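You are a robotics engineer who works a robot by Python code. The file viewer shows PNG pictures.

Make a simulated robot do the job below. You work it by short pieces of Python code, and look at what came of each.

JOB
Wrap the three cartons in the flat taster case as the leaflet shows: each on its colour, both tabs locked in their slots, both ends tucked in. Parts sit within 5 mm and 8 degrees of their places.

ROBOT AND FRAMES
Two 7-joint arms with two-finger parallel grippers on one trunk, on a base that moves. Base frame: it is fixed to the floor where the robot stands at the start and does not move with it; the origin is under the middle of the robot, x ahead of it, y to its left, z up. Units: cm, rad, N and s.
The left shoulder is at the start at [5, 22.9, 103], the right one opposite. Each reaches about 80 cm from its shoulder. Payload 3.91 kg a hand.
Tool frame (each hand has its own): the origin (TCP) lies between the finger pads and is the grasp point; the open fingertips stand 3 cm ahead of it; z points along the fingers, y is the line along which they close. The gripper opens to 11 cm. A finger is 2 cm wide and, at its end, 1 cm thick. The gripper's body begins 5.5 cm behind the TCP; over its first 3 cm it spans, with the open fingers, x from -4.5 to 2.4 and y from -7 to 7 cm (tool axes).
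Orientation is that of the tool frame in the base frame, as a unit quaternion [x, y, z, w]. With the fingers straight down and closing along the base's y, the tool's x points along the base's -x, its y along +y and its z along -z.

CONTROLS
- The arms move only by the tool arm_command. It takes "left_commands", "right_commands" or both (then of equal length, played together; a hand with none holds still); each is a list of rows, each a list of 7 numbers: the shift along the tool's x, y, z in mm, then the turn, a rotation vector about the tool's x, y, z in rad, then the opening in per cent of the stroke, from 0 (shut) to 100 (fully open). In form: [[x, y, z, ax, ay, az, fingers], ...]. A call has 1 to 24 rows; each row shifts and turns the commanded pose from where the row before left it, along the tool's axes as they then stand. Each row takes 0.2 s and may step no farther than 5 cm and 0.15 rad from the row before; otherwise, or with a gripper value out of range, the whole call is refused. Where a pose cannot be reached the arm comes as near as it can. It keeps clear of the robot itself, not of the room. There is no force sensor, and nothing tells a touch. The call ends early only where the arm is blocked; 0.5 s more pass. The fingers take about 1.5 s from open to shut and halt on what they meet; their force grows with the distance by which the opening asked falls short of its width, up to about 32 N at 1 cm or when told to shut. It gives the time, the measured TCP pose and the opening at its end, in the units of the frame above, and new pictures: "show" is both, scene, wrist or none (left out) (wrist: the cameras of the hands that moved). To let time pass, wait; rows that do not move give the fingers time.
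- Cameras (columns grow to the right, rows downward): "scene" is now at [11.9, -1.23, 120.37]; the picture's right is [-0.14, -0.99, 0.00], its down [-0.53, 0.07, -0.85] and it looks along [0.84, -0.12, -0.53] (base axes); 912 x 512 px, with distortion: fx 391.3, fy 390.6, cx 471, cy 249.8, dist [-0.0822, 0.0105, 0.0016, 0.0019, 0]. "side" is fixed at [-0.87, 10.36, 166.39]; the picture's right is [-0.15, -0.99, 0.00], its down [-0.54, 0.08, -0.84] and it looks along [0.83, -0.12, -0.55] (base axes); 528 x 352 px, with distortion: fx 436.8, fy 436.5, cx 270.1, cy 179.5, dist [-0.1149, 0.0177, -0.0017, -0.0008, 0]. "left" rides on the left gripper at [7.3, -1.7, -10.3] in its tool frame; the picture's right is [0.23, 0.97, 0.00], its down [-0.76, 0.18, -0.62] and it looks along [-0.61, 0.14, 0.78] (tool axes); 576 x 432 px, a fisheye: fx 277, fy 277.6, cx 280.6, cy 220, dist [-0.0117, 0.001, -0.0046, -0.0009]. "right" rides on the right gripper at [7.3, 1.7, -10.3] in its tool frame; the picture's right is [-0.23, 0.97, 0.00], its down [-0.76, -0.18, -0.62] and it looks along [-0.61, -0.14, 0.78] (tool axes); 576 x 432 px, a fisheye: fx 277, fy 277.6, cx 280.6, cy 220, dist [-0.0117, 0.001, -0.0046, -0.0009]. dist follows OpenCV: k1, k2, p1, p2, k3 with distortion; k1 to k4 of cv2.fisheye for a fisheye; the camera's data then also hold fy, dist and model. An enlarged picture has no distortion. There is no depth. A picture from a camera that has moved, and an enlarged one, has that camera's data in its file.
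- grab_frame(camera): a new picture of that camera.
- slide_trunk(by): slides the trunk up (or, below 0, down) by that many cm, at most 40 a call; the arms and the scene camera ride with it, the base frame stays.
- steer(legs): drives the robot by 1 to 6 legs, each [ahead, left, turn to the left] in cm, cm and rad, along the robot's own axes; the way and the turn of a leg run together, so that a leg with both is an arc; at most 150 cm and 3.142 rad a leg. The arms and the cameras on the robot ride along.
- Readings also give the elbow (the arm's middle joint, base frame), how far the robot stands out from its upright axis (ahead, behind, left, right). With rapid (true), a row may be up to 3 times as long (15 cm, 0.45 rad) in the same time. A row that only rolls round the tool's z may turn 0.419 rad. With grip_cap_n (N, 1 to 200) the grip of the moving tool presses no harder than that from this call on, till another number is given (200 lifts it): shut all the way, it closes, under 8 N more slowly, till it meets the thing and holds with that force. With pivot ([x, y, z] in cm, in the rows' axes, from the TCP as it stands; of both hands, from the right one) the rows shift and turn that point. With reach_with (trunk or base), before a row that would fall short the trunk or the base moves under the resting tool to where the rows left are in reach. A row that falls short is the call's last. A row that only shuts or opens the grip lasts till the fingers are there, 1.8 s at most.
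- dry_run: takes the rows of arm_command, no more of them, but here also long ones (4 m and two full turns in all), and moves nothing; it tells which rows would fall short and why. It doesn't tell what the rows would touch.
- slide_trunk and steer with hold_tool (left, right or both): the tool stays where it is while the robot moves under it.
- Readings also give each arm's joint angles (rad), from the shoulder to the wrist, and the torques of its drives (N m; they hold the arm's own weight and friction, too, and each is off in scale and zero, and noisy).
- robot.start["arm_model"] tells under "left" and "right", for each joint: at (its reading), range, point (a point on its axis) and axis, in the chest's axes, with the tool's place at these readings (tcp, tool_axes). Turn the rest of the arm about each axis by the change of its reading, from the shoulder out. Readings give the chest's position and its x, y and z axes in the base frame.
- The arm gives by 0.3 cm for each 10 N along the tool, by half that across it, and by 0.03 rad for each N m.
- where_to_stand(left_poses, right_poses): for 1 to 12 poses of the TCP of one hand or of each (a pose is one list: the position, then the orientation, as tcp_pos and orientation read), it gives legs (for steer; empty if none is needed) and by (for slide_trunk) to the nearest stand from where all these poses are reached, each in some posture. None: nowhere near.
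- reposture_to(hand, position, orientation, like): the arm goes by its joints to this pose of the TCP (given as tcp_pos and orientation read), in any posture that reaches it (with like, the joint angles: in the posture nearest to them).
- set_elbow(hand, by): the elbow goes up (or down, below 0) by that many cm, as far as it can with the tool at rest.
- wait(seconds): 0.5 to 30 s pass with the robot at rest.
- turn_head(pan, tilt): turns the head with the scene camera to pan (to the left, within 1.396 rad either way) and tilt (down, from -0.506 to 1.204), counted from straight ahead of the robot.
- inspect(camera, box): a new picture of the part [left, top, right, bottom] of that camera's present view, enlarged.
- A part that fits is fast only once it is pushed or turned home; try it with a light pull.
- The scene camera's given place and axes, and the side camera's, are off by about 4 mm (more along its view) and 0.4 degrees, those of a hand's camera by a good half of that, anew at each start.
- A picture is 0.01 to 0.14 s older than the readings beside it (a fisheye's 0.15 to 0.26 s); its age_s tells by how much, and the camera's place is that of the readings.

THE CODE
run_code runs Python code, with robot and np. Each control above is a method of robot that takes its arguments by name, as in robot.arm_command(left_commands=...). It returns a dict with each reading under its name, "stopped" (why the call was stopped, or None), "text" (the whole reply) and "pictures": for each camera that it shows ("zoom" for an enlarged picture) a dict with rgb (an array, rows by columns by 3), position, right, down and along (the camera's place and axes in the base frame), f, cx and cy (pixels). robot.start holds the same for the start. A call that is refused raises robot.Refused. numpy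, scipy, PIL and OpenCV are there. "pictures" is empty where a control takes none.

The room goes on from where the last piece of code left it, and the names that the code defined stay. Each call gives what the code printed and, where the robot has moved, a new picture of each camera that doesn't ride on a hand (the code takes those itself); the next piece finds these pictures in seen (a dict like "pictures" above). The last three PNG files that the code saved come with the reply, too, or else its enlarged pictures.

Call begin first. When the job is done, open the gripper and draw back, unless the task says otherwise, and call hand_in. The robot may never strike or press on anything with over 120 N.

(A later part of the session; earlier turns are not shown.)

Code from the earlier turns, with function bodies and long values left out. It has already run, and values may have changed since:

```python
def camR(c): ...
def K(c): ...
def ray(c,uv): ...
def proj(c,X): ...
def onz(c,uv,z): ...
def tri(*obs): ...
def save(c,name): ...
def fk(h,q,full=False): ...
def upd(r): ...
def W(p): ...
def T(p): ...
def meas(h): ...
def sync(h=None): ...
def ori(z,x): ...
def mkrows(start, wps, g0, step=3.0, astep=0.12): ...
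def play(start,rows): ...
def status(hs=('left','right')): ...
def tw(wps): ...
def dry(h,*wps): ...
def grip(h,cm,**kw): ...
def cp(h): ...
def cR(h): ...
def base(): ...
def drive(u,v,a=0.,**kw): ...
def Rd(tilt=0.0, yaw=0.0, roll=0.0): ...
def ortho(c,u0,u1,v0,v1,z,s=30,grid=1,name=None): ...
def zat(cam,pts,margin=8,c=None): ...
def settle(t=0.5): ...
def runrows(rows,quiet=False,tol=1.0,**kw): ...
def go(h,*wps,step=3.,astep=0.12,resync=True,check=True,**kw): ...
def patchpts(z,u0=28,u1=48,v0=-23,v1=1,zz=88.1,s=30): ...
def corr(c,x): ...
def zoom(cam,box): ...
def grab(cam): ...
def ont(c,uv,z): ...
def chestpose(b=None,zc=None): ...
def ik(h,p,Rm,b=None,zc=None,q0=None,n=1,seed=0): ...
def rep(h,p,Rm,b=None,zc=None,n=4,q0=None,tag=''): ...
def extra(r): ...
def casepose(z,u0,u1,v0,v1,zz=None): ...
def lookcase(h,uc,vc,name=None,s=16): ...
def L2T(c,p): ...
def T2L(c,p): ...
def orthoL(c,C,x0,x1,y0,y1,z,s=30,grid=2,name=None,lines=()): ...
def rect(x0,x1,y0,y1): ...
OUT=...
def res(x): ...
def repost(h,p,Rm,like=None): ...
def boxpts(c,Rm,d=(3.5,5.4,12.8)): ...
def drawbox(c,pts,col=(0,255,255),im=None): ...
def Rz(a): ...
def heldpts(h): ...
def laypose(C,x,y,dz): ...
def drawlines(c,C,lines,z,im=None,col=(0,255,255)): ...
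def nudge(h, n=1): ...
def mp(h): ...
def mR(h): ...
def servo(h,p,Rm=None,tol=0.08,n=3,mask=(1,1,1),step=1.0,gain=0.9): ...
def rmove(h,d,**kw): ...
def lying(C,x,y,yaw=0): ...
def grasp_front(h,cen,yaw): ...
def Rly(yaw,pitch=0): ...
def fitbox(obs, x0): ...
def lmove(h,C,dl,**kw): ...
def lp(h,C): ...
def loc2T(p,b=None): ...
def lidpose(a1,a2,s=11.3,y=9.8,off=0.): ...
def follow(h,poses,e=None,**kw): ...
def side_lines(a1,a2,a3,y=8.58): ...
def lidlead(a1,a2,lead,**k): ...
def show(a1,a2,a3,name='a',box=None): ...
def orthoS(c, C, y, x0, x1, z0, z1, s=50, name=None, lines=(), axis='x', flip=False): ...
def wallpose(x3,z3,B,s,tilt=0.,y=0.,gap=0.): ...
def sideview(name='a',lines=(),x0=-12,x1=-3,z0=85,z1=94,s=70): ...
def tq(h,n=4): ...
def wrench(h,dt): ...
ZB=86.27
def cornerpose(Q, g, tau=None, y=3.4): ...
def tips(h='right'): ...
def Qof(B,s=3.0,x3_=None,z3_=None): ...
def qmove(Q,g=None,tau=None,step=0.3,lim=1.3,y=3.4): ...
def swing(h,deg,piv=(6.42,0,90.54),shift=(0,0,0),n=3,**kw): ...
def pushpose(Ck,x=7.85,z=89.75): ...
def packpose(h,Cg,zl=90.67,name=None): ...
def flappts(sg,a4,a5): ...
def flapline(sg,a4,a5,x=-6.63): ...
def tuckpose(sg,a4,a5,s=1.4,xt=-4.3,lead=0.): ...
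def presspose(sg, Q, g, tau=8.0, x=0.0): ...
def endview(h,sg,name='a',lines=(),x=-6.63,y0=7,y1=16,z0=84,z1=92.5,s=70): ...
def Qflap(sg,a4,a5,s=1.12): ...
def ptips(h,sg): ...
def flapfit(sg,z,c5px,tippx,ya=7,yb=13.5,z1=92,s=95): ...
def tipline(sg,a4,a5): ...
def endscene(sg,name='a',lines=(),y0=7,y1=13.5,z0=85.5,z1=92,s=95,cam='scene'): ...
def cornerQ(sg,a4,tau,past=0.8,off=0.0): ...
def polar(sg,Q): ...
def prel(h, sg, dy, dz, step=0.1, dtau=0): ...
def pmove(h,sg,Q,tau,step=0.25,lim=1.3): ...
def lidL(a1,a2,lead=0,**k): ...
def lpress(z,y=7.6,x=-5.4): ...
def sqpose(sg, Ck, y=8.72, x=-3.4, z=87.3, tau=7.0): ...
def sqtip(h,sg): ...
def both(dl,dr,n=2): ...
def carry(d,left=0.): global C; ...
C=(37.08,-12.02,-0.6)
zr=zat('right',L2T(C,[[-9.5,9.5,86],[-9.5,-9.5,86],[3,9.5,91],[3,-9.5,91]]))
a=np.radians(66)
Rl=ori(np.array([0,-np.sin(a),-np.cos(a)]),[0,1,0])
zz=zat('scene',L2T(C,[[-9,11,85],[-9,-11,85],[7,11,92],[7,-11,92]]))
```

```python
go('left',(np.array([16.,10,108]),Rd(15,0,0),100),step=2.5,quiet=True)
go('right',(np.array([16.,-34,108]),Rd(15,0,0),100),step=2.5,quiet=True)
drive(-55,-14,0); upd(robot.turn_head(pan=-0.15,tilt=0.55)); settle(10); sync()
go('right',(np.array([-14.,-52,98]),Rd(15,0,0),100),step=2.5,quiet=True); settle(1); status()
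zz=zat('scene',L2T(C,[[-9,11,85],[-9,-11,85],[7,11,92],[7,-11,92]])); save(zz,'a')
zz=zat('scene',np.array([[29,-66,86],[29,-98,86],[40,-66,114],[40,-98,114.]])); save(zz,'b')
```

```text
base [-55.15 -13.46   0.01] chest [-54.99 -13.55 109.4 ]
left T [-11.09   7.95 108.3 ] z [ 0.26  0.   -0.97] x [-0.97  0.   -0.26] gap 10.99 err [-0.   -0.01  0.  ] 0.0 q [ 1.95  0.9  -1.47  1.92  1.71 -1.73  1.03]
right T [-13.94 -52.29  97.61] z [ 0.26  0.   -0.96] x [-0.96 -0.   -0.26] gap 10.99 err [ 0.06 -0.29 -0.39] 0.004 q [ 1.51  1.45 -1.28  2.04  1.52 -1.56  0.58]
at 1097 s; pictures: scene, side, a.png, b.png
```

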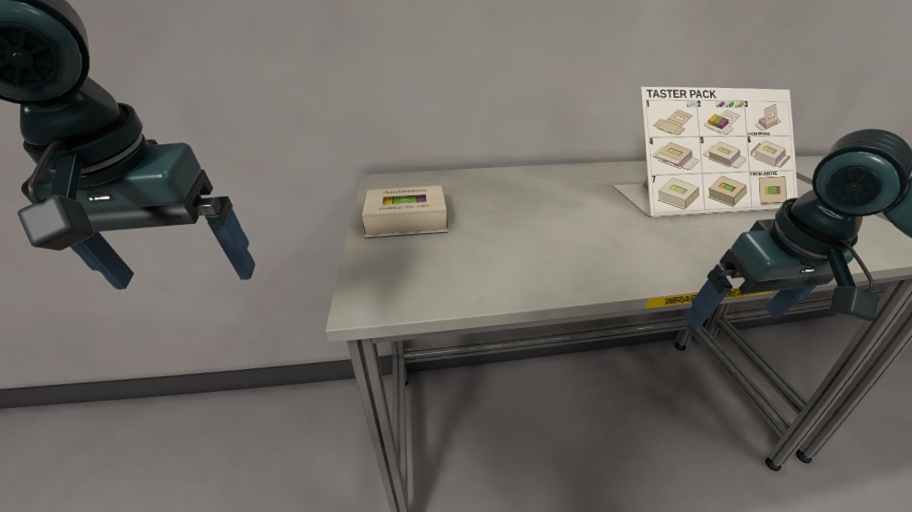

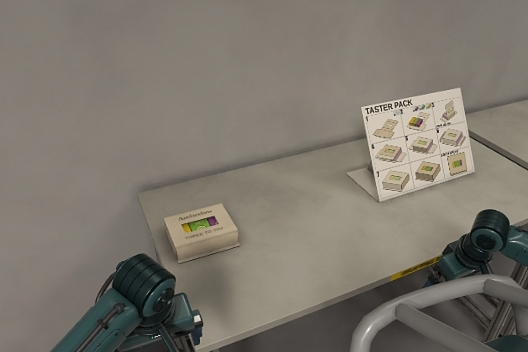

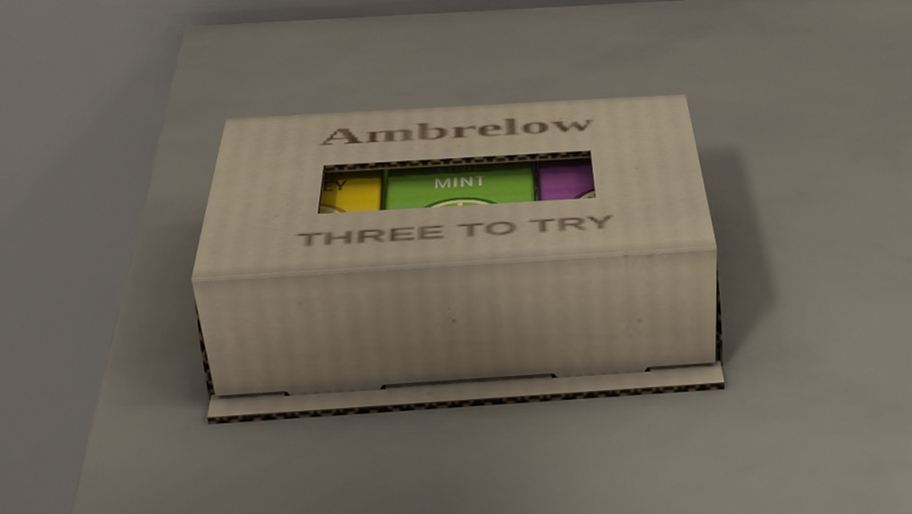

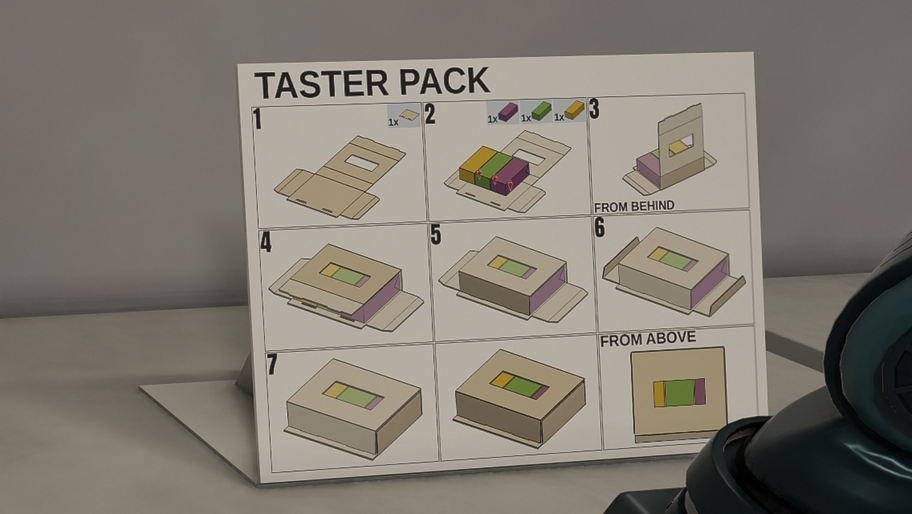

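Request:
hand_in()

```text
Handed in.
```

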